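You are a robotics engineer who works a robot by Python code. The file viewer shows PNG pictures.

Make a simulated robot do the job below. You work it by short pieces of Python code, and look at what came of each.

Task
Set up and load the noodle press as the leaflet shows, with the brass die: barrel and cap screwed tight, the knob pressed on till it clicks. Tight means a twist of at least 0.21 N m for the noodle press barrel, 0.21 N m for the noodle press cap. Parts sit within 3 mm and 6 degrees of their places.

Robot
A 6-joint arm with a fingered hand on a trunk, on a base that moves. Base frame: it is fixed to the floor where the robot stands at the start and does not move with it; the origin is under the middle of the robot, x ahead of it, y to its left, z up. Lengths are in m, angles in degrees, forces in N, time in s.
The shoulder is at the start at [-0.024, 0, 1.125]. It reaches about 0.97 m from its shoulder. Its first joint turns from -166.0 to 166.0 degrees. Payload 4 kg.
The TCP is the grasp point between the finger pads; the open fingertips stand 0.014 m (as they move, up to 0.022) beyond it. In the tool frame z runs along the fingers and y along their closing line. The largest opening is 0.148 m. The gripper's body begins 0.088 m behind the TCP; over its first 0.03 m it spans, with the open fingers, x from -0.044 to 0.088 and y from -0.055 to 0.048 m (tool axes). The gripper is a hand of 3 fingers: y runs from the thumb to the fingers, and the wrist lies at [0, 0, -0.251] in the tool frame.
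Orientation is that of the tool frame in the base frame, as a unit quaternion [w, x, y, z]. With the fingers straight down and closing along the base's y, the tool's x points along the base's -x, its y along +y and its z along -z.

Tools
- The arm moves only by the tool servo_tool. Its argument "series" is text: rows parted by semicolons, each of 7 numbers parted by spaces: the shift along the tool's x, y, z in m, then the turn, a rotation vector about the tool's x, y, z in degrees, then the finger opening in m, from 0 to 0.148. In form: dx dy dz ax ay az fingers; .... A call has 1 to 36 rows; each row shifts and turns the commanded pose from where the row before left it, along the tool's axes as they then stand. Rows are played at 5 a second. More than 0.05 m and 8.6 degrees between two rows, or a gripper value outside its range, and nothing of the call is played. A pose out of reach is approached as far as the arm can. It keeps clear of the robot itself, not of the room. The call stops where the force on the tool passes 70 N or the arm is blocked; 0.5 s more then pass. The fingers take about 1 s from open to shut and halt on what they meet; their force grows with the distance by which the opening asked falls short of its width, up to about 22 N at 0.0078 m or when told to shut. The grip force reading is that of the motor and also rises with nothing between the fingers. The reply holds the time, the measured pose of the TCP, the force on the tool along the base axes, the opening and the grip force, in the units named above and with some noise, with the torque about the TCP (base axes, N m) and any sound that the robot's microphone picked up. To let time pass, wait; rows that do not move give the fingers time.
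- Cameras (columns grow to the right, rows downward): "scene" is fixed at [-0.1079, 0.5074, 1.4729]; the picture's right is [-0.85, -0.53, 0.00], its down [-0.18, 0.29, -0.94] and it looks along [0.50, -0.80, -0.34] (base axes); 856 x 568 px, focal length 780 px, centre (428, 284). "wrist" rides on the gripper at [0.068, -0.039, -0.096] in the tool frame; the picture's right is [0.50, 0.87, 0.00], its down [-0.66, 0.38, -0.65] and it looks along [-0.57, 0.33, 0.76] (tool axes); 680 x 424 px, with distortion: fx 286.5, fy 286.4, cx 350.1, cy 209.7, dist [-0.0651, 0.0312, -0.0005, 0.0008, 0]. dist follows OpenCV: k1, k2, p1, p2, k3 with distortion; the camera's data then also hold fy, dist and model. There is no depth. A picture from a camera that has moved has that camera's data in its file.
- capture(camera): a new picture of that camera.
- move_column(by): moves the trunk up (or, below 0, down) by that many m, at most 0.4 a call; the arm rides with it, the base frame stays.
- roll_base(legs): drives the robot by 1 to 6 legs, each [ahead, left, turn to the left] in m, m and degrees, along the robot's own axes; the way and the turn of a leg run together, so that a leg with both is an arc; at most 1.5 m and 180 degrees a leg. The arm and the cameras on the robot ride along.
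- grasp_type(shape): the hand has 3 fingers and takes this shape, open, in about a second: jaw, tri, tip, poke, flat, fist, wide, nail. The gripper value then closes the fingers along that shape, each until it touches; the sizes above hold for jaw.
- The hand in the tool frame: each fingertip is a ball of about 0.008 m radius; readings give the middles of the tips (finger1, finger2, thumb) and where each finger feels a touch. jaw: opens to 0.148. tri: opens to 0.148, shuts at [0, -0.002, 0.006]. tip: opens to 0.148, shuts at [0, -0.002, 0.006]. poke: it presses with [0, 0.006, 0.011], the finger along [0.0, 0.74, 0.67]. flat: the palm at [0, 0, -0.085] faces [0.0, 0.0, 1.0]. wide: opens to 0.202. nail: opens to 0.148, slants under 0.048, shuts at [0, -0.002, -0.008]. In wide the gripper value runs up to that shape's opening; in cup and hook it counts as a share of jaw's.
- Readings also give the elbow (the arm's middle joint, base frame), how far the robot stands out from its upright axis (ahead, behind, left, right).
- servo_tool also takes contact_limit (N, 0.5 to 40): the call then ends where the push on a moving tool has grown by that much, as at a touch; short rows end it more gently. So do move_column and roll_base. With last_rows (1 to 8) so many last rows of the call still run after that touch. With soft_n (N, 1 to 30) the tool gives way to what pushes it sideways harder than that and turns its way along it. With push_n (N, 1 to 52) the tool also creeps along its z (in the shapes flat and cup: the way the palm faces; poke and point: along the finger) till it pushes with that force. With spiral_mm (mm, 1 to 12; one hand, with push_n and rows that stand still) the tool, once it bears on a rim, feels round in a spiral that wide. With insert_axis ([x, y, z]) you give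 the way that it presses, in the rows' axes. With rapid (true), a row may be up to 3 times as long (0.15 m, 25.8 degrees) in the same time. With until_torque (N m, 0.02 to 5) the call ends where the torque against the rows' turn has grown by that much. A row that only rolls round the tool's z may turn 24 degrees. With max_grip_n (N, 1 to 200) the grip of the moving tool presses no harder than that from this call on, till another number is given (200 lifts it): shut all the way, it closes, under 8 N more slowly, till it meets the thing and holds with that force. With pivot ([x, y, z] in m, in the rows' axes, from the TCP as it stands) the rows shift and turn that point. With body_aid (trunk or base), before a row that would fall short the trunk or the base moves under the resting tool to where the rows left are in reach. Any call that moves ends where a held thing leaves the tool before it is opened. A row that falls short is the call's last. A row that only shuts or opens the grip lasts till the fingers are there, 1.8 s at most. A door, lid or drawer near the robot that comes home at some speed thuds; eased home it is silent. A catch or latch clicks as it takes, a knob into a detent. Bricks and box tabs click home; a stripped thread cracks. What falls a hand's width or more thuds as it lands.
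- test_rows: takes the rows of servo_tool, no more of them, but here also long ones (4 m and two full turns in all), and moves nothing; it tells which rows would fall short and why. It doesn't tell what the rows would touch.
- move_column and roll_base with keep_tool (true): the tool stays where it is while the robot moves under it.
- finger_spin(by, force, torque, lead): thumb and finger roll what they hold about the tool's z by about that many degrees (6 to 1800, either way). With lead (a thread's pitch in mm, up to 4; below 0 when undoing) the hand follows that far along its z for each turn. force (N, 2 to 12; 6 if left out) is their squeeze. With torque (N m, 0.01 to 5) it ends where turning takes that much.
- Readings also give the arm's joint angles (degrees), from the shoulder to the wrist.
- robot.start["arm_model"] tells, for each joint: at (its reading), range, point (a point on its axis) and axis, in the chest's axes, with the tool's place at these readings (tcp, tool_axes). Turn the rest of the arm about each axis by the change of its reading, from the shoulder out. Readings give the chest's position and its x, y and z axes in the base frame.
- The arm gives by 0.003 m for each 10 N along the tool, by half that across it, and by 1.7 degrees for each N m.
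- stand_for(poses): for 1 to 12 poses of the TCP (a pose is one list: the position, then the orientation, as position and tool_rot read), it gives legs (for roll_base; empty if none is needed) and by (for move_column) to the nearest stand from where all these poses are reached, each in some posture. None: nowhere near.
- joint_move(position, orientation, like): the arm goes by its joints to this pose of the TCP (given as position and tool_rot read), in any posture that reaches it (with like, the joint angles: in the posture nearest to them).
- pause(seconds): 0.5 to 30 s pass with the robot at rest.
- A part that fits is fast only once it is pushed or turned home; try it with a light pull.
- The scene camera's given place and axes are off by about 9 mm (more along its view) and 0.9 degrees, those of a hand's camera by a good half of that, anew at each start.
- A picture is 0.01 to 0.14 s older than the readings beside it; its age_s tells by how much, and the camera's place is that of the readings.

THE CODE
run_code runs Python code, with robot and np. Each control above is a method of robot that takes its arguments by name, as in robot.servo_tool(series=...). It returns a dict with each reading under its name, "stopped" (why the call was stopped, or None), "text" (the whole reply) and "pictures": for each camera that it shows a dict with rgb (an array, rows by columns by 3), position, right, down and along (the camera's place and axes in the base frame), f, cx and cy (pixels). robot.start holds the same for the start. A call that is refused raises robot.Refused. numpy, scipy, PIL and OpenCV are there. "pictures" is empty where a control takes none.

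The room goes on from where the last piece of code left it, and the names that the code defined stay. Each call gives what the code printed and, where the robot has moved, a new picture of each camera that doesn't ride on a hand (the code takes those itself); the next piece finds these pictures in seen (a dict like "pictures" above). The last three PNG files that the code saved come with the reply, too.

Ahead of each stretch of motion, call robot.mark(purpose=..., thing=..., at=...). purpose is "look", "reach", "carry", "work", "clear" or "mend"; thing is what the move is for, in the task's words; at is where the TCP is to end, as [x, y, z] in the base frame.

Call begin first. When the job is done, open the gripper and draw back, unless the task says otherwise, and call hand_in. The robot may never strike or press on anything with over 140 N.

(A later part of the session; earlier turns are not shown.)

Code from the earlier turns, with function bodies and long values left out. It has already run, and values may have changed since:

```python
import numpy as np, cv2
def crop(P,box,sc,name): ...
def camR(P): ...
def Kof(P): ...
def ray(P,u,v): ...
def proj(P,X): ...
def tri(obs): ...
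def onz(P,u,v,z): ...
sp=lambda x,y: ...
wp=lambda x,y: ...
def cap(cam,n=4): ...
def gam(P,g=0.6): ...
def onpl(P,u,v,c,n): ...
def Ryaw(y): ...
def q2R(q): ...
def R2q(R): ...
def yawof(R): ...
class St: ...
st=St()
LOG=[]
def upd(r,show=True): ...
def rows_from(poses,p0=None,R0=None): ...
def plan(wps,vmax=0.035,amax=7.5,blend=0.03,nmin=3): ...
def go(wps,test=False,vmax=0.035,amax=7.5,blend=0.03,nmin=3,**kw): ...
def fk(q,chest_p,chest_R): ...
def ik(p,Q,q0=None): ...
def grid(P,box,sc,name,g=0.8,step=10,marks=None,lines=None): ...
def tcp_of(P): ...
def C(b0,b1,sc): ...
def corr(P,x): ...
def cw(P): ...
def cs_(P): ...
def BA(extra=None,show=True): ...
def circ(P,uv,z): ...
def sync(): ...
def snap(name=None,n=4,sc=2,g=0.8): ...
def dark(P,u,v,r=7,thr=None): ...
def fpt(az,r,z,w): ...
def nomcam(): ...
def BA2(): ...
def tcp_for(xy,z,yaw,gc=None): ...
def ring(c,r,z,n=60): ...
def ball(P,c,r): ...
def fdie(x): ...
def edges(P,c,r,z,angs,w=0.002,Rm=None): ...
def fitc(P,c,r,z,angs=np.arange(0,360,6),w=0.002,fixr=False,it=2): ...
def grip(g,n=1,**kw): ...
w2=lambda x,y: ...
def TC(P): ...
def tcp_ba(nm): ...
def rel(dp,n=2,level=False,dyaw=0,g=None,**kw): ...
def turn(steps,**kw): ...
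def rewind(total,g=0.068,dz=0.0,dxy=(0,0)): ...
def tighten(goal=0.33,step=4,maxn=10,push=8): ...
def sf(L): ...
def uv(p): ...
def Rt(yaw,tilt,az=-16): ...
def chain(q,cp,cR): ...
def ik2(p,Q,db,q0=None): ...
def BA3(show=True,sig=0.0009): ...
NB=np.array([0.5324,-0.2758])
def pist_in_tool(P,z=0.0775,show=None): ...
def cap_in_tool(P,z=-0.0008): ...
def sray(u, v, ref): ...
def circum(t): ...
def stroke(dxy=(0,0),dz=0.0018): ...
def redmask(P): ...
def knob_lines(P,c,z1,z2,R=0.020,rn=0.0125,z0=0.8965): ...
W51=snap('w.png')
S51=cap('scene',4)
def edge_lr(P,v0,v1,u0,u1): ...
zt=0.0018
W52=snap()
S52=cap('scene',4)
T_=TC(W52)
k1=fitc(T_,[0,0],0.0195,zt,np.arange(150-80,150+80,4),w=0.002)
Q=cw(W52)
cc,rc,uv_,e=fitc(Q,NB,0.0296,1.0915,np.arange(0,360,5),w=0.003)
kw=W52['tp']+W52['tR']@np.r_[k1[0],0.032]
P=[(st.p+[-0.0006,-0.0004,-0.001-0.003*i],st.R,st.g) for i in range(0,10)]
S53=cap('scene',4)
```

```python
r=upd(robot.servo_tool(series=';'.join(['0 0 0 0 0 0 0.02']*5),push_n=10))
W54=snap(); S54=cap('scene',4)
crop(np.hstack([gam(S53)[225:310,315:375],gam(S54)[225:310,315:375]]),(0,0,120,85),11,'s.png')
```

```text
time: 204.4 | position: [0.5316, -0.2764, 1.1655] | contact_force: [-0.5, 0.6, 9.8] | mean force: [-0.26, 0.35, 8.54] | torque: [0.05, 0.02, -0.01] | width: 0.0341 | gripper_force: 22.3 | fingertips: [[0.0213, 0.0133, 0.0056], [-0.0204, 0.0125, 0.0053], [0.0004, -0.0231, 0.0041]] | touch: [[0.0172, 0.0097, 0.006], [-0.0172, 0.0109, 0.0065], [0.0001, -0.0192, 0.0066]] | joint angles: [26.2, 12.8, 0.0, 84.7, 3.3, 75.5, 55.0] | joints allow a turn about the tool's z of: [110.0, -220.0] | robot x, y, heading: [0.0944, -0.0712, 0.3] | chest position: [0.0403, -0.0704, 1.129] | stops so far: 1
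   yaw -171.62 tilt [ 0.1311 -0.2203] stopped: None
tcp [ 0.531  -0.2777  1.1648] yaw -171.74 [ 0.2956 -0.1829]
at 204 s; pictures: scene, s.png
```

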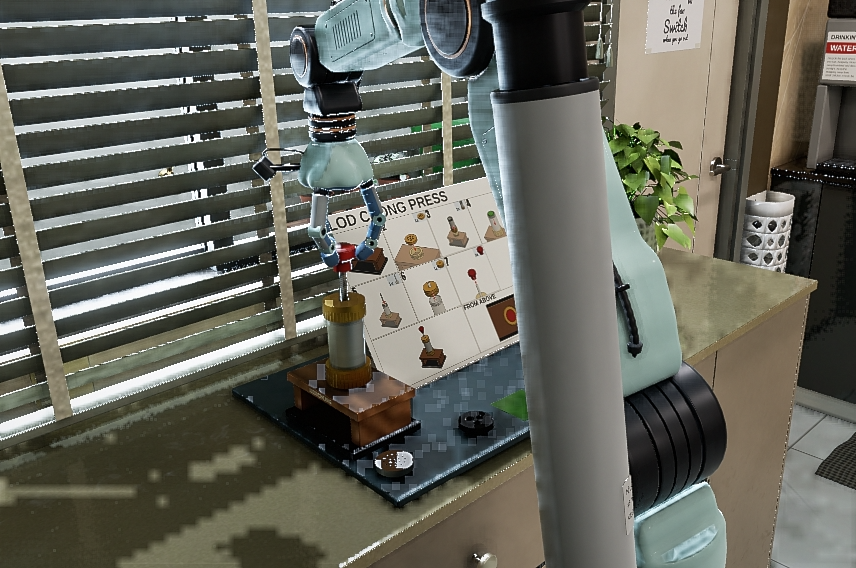

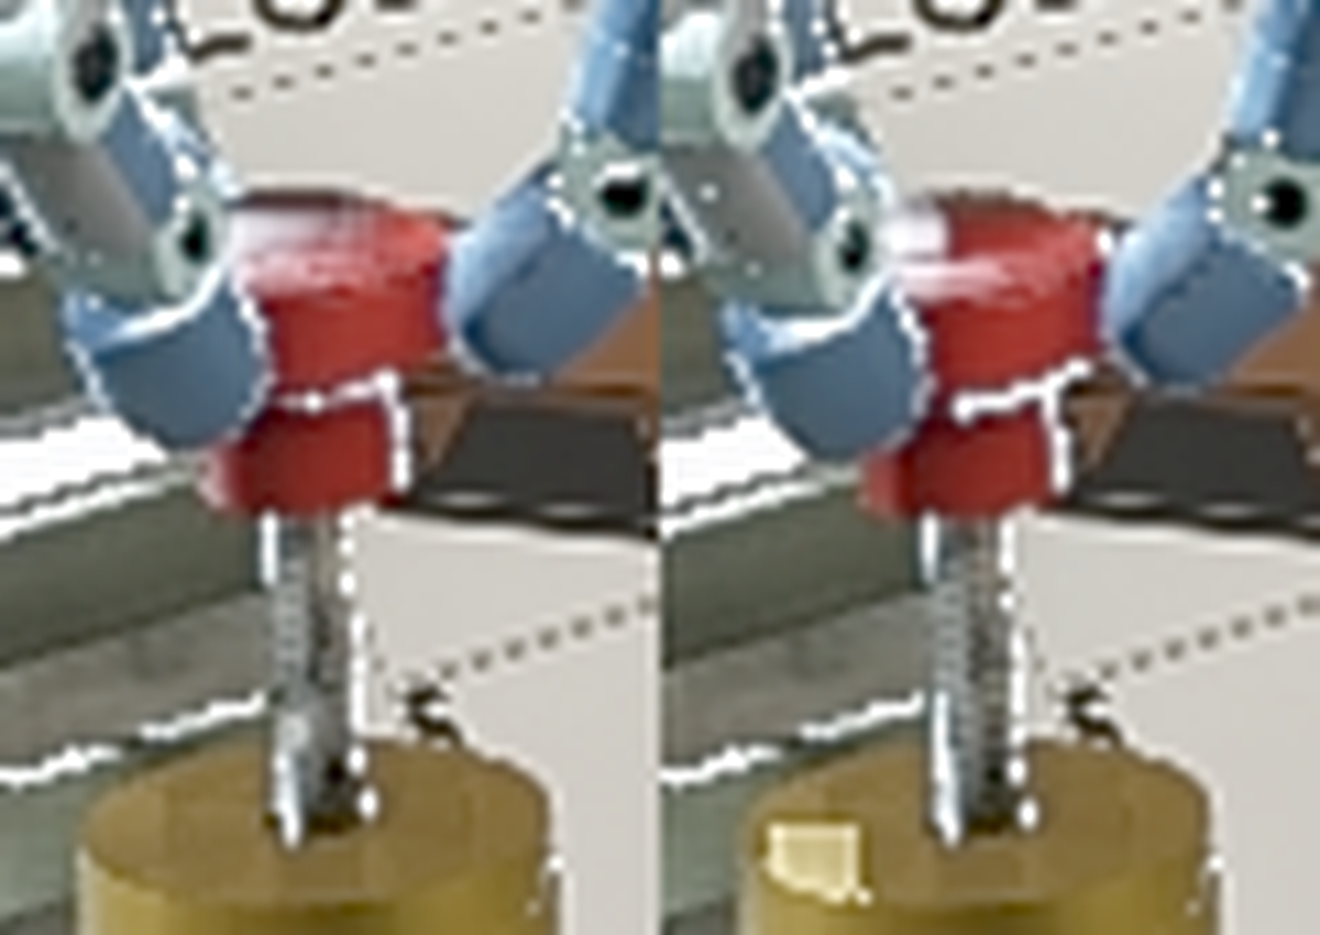

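```python
for l in LOG[-6:]:
    print([x for x in l['text'].split('\n') if 'force' in x or 'heard' in x or x.startswith('position') or 'time' in x])
S0=cap('scene',4)
robot.mark(purpose='work',thing='knob',at=[0.531,-0.2777,1.173])
P=rel([0,0,0.0095],3)
P=P+[P[-1]]*4
r=upd(robot.servo_tool(series=rows_from(P)))
S1=cap('scene',4)
crop(gam(S0),(280,220,440,400),5,'a.png'); crop(gam(S1),(280,220,440,400),5,'b.png')
W=snap('w.png')
```

```text
['time: 195.1', 'position: [0.442, -0.3782, 0.9282]', 'contact_force: [0.5, -1.2, 0.0]', 'gripper_force: 0.1']
['time: 196.3', 'position: [0.4418, -0.378, 0.9283]', 'contact_force: [0.2, -0.5, 0.4]', 'mean force: [0.04, 0.18, 0.31]', 'gripper_force: 21.8']
['time: 200.0', 'position: [0.5303, -0.2739, 1.1944]', 'contact_force: [1.3, 0.5, -0.2]', 'gripper_force: 22.1']
['time: 201.0', 'position: [0.5325, -0.2749, 1.1825]', 'contact_force: [1.0, -0.4, -0.7]', 'gripper_force: 21.2']
['time: 203.2', 'position: [0.5324, -0.2766, 1.1672]', 'contact_force: [0.2, -0.9, -1.2]', 'gripper_force: 22.3', 'heard: snap', "stopped in row 9: the force on the tool changed by as much as was asked; the commanded pose now lies on the row's line, as far along as the tool got"]
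['time: 204.4', 'position: [0.5316, -0.2764, 1.1655]', 'contact_force: [-0.5, 0.6, 9.8]', 'mean force: [-0.26, 0.35, 8.54]', 'gripper_force: 22.3']
time: 205.9 | position: [0.5335, -0.2761, 1.1719] | contact_force: [0.2, -0.6, -0.7] | mean force: [0.1, 0.08, -1.25] | torque: [0.02, 0.01, -0.01] | width: 0.0341 | gripper_force: 21.9 | fingertips: [[0.0213, 0.0133, 0.0056], [-0.0204, 0.0125, 0.0053], [0.0004, -0.0231, 0.0041]] | touch: [[0.0172, 0.0101, 0.0059], [-0.0169, 0.0112, 0.0056], [-0.0001, -0.0189, 0.0061]] | joint angles: [26.1, 12.7, 0.0, 83.9, 3.3, 76.5, 55.1] | joints allow a turn about the tool's z of: [110.0, -220.0] | robot x, y, heading: [0.0944, -0.0712, 0.3] | chest position: [0.0401, -0.0698, 1.1301] | stops so far: 1
   yaw -171.74 tilt [-0.0978 -0.2369] stopped: None
tcp [ 0.5333 -0.2763  1.1694] yaw -171.74 [ 0.0017 -0.177 ]
at 206 s; pictures: scene, a.png, b.png, w.png
```

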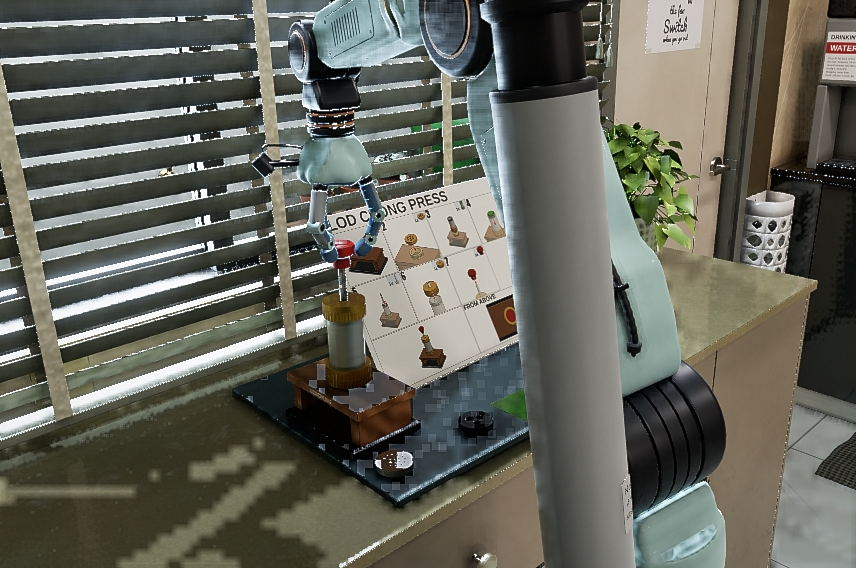

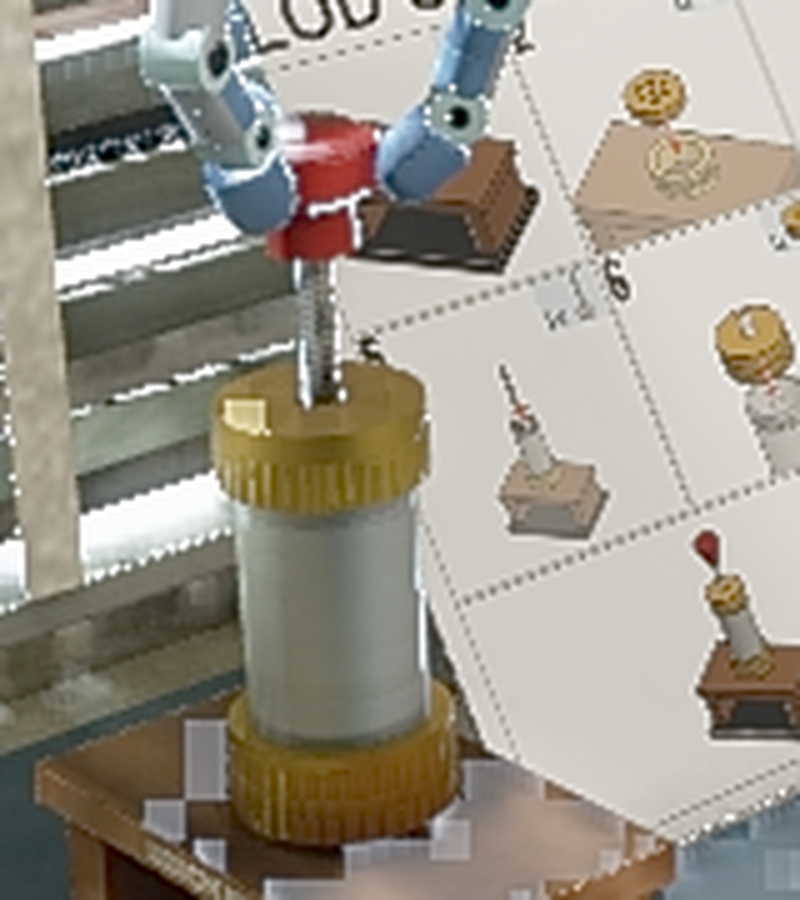

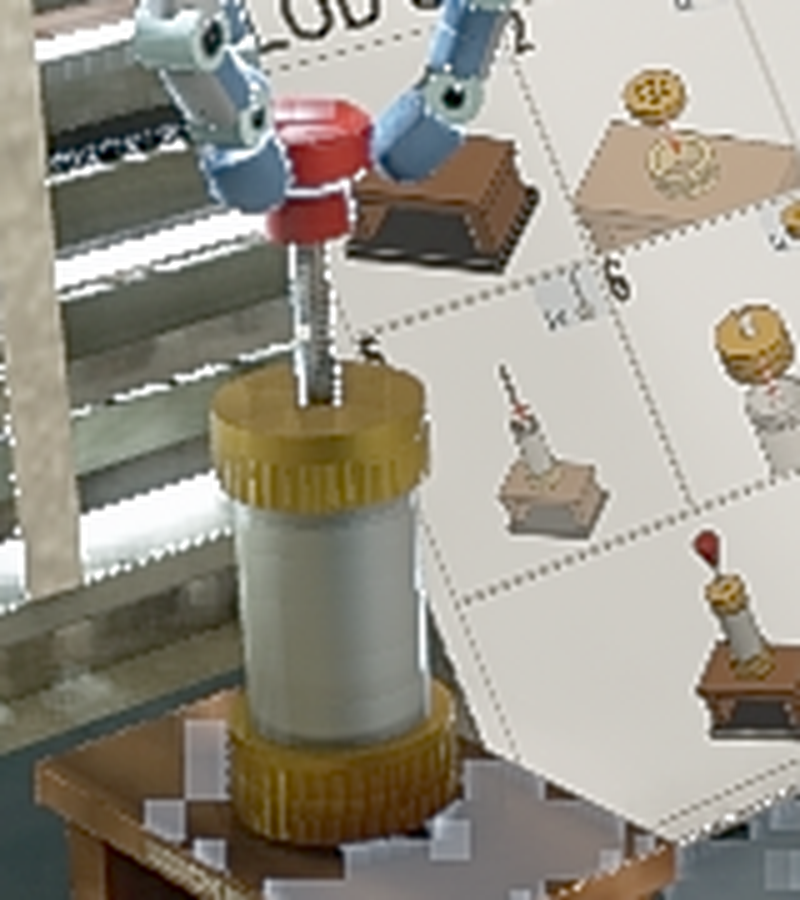

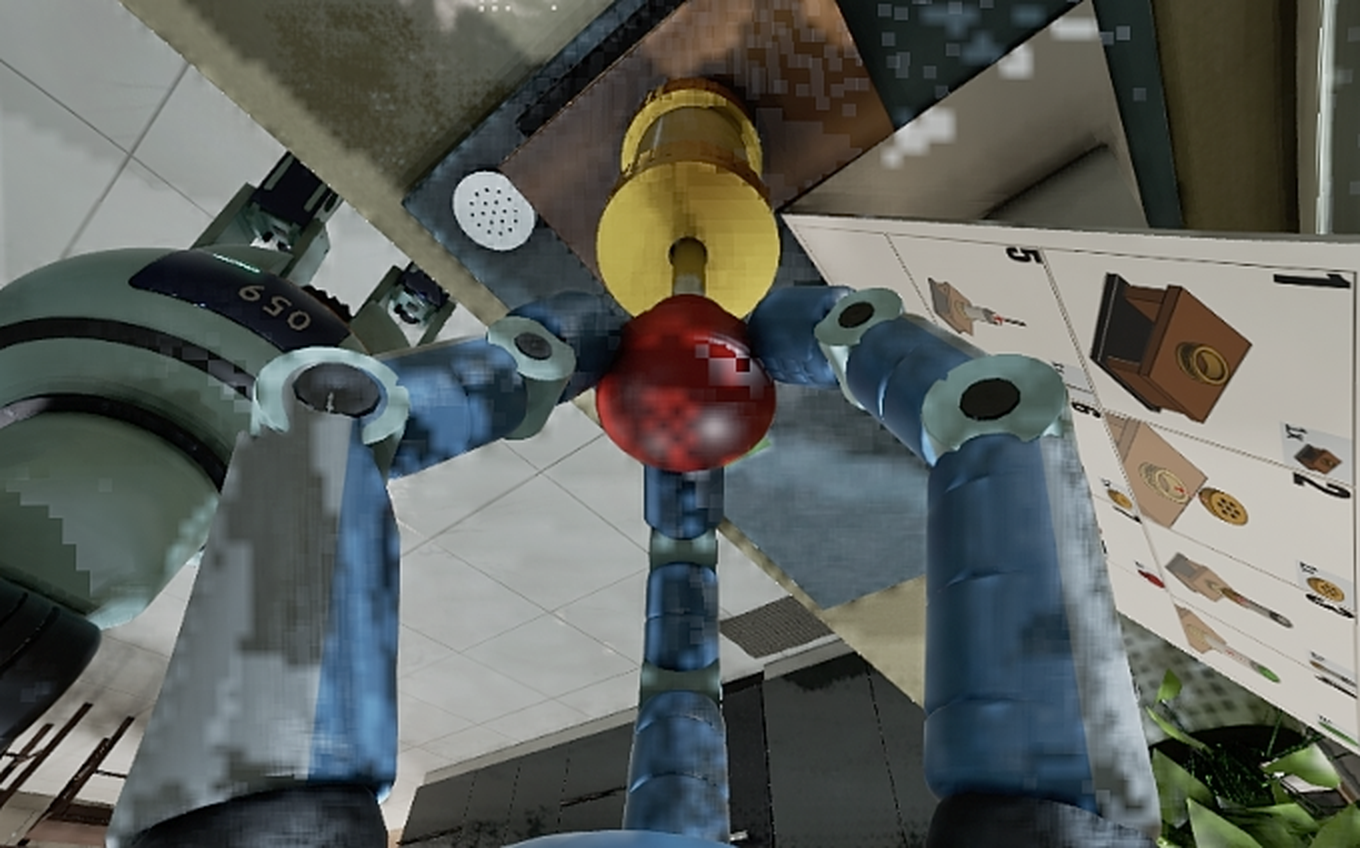

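```python
r=upd(robot.pause(seconds=1.5))
W=snap()
```

```text
time: 207.4 | position: [0.5334, -0.2761, 1.1718] | contact_force: [0.6, 0.7, -1.3] | mean force: [-0.02, -0.02, -1.1] | torque: [-0.01, 0.01, 0.0] | width: 0.0341 | gripper_force: 22.5 | fingertips: [[0.0213, 0.0133, 0.0056], [-0.0204, 0.0125, 0.0053], [0.0004, -0.0231, 0.0041]] | touch: [[0.0169, 0.0103, 0.006], [-0.0174, 0.0109, 0.0055], [0.0001, -0.0192, 0.0056]] | joint angles: [26.1, 12.7, 0.0, 83.9, 3.3, 76.5, 55.1] | robot x, y, heading: [0.0944, -0.0712, 0.3] | chest position: [0.0401, -0.0698, 1.1301] | stops so far: 1
   yaw -171.74 tilt [-0.0978 -0.2369] stopped: None
tcp [ 0.5333 -0.2763  1.1695] yaw -171.74 [ 0.0018 -0.1827]
at 207 s; pictures: scene
```

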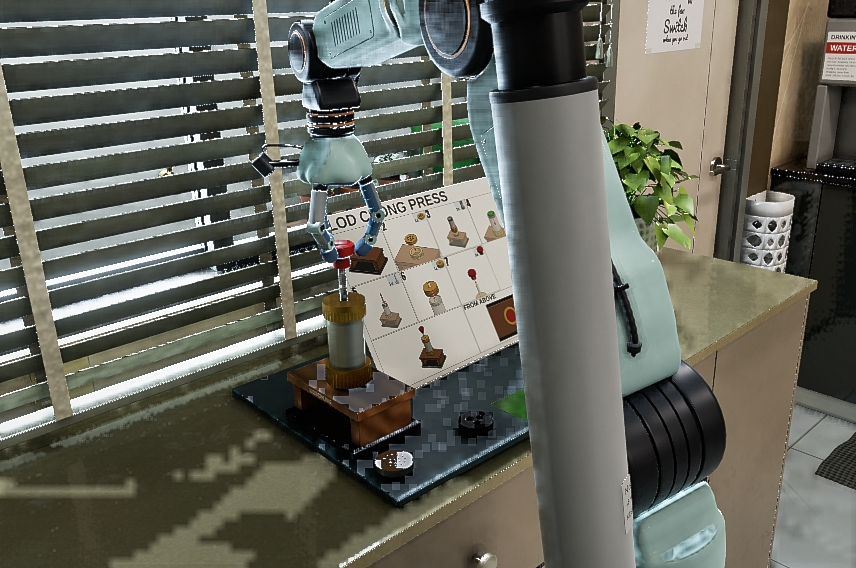

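```python
robot.mark(purpose='work',thing='knob',at=[0.5323,-0.2765,1.1655])
P=rel([-0.001,-0.0002,-0.0065],5)
r=upd(robot.servo_tool(series=rows_from(P+[P[-1]]*2),contact_limit=2.5))
W=snap()
S2=cap('scene',4); crop(gam(S2),(280,220,440,400),5,'b.png')
```

```text
time: 209.1 | position: [0.5316, -0.2751, 1.1669] | contact_force: [-0.3, 0.5, -0.1] | torque: [-0.03, -0.03, 0.02] | width: 0.0341 | gripper_force: 22.0 | fingertips: [[0.0213, 0.0133, 0.0056], [-0.0204, 0.0125, 0.0053], [0.0004, -0.0231, 0.0041]] | touch: [[0.0171, 0.0105, 0.0065], [-0.0172, 0.011, 0.0054], [0.0008, -0.0191, 0.0062]] | joint angles: [26.2, 12.6, 0.0, 84.8, 3.3, 75.7, 55.0] | joints allow a turn about the tool's z of: [110.0, -220.0] | robot x, y, heading: [0.0944, -0.0712, 0.3] | chest position: [0.04, -0.0697, 1.1301] | stops so far: 1 | stopped in row 6: the force on the tool changed by as much as was asked; the commanded pose now lies on the row's line, as far along as the tool got
   yaw -171.74 tilt [ 0.0165 -0.2287] stopped: stopped in row 6: the force on the tool changed by as much as was asked; the commanded pose now lies on the row's line, as far along as the tool got
tcp [ 0.5314 -0.2758  1.1663] yaw -171.82 [ 0.0878 -0.1966]
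at 209 s; pictures: scene, b.png
```

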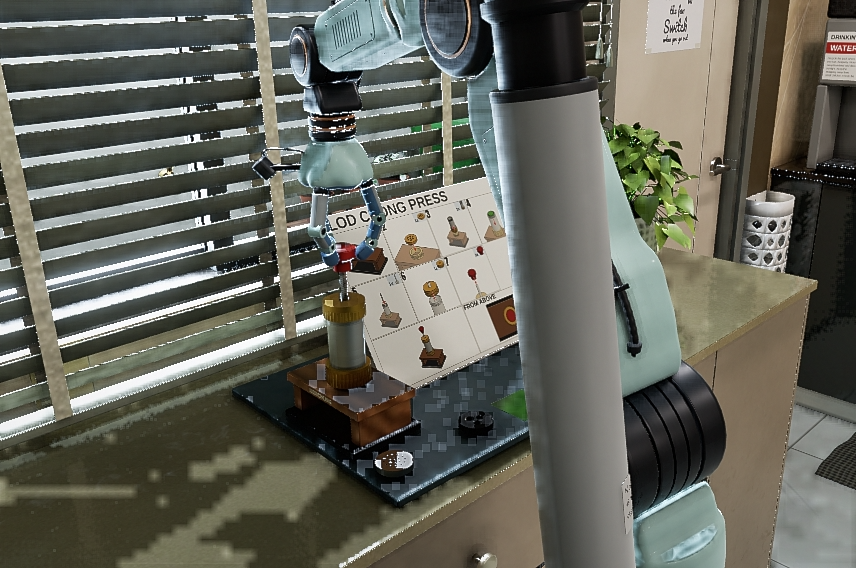

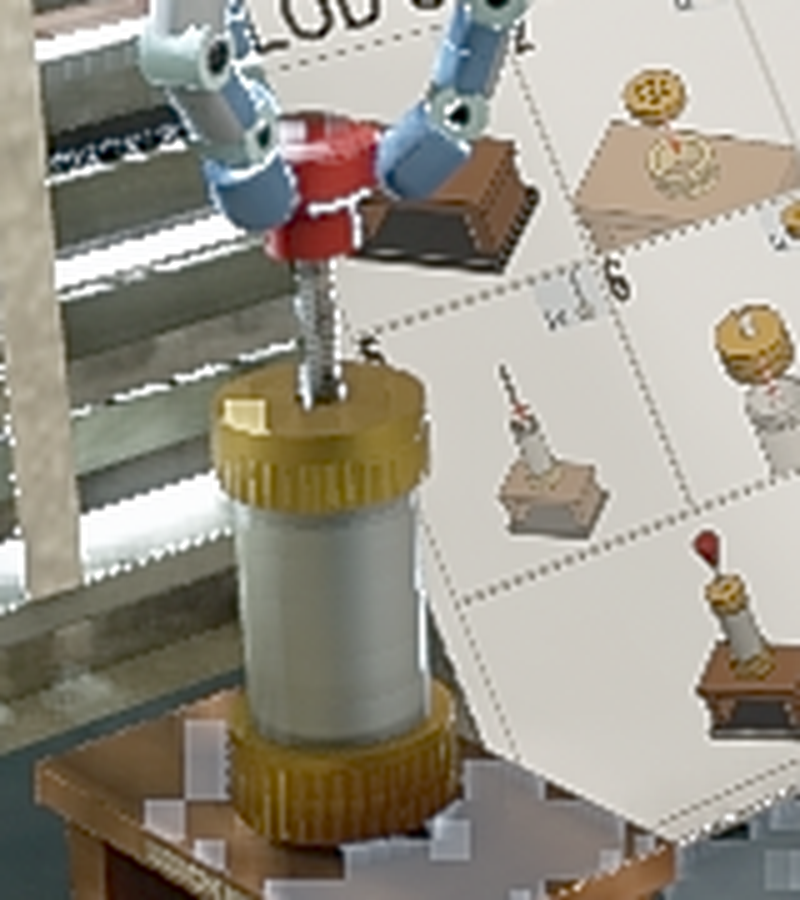

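```python
end=np.array([0.44,-0.23,1.25])
g0=st.g
st.g=0.06
P=[(st.p.copy(),st.R.copy(),0.06)]+plan([(st.p+[0,0,0.06],-172,0.08),(end,-172,0.10)],0.03,7.5,0.02)
t=robot.test_rows(series=rows_from(P)); print(len(P),t['text'])
for q,_,g in P: print(q,round(g,3))
```

```text
9 every row is in reach
fingertips at the last pose, as now bent (base frame): [[0.463, -0.24, 1.244], [0.421, -0.245, 1.245], [0.437, -0.208, 1.245]]
[ 0.5314 -0.2758  1.1663] 0.06
[ 0.5314 -0.2758  1.1735] 0.062
[ 0.5314 -0.2758  1.1945] 0.069
[ 0.5283 -0.2742  1.2191] 0.078
[ 0.5112 -0.2657  1.2315] 0.084
[ 0.4873 -0.2537  1.2377] 0.09
[ 0.4633 -0.2417  1.2439] 0.095
[ 0.4457 -0.2328  1.2485] 0.099
[ 0.44 -0.23  1.25] 0.1
at 209 s; pictures: scene
```

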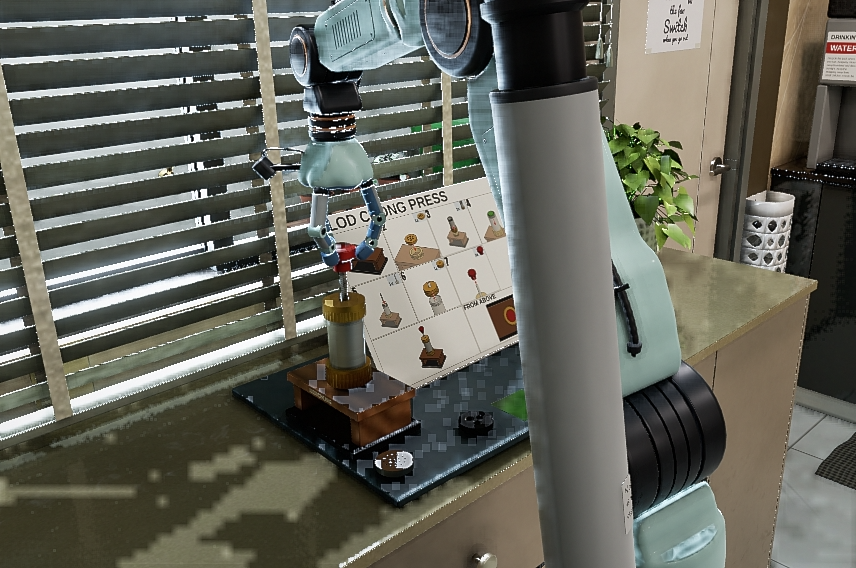

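```python
robot.mark(purpose='clear',thing='knob',at=end.tolist())
r=upd(robot.servo_tool(series=rows_from(P))); st.g=0.10
W=snap('w.png')
S3=cap('scene',6); crop(gam(S3),(220,200,560,520),3,'a.png'); crop(gam(S3),(280,220,440,400),5,'b.png')
```

```text
time: 212.0 | position: [0.4394, -0.2306, 1.2513] | contact_force: [-0.2, 0.6, 0.1] | torque: [-0.03, -0.01, 0.01] | width: 0.0979 | gripper_force: 0.0 | fingertips: [[0.0502, 0.0285, 0.0056], [-0.0499, 0.0293, 0.0056], [0.0005, -0.0575, 0.0058]] | joint angles: [26.7, -4.4, 0.0, 92.9, 3.3, 84.4, 55.0] | joints allow a turn about the tool's z of: [110.0, -220.0] | robot x, y, heading: [0.0945, -0.0712, 0.3] | chest position: [0.04, -0.0697, 1.1301] | stops so far: 1
   yaw -171.74 tilt [ 0.1309 -0.2204] stopped: None
tcp [ 0.4391 -0.2291  1.2509] yaw -171.78 [ 0.1406 -0.1593]
at 212 s; pictures: scene, w.png, a.png, b.png
```

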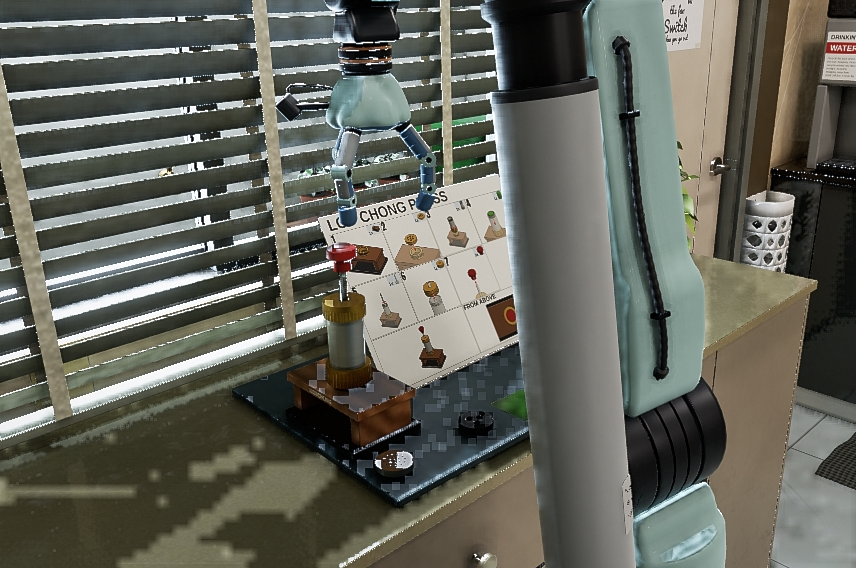

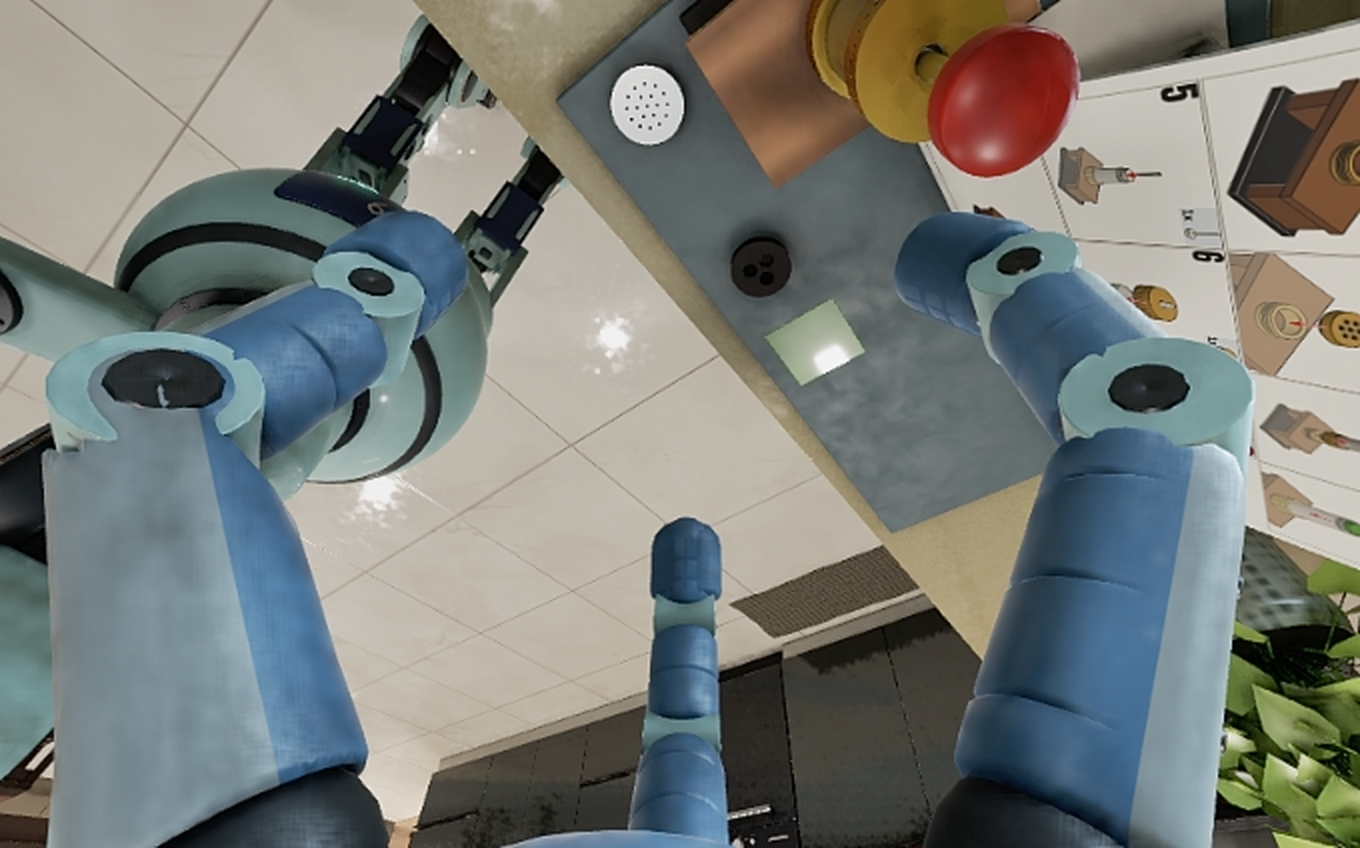

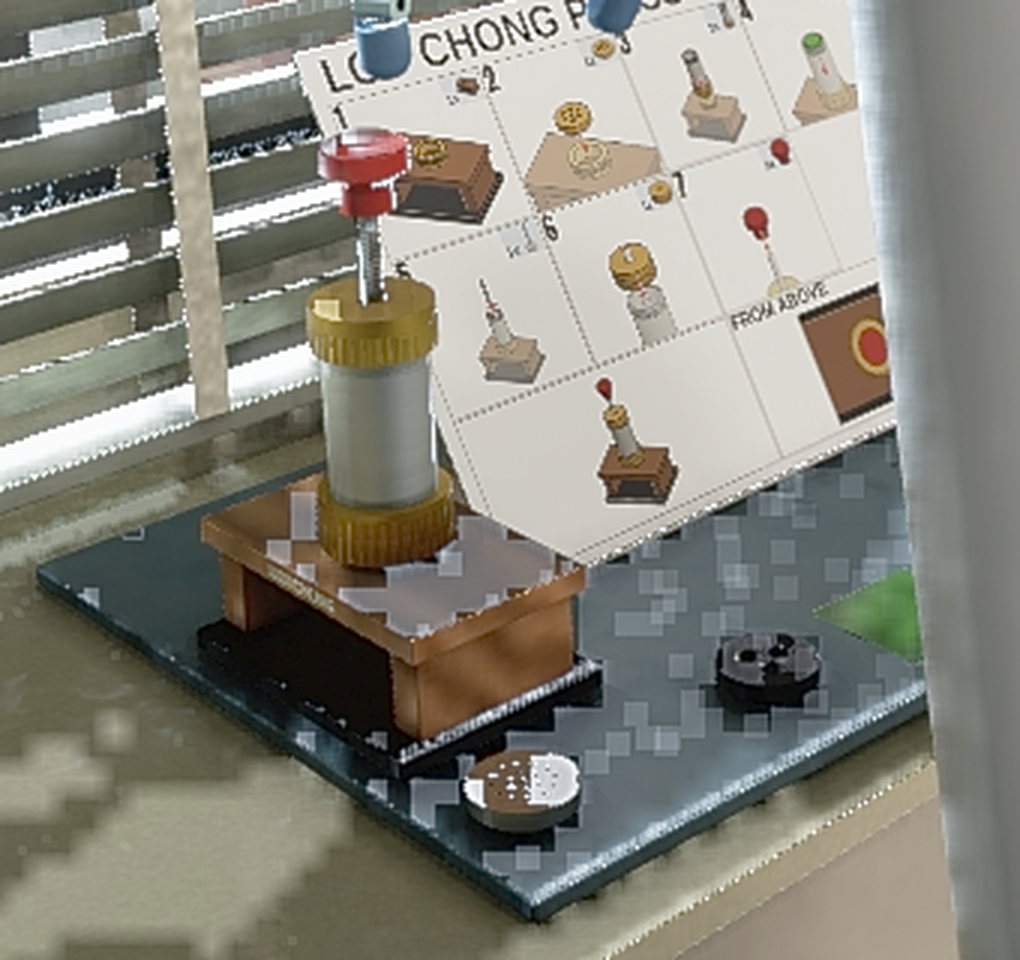

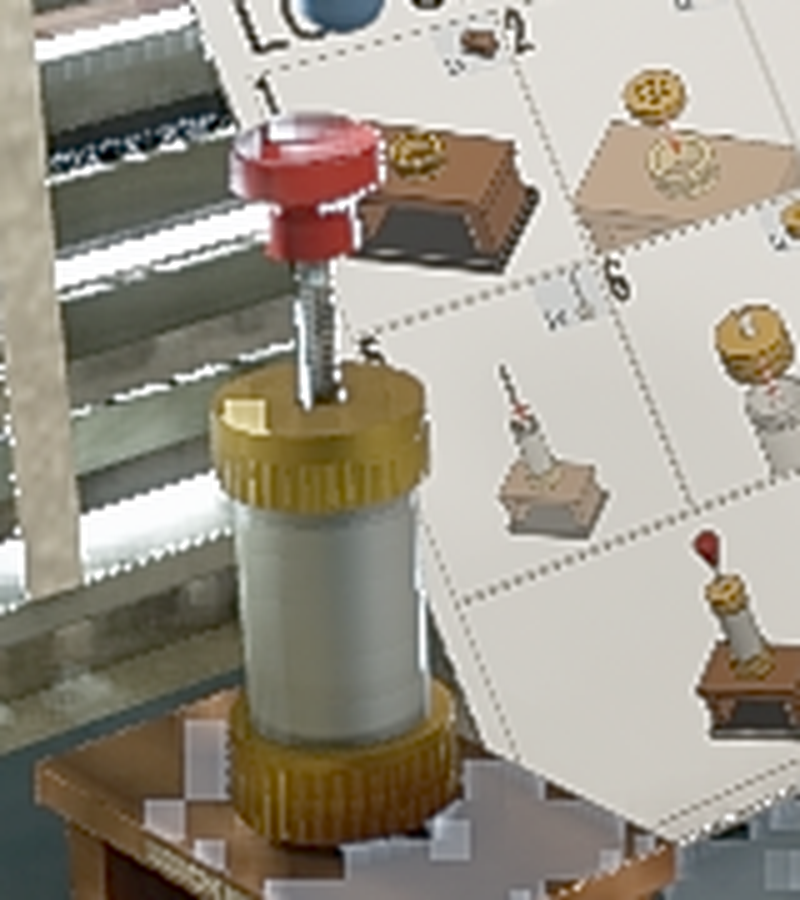

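Request:
hand_in()

```text
Handed in.
```

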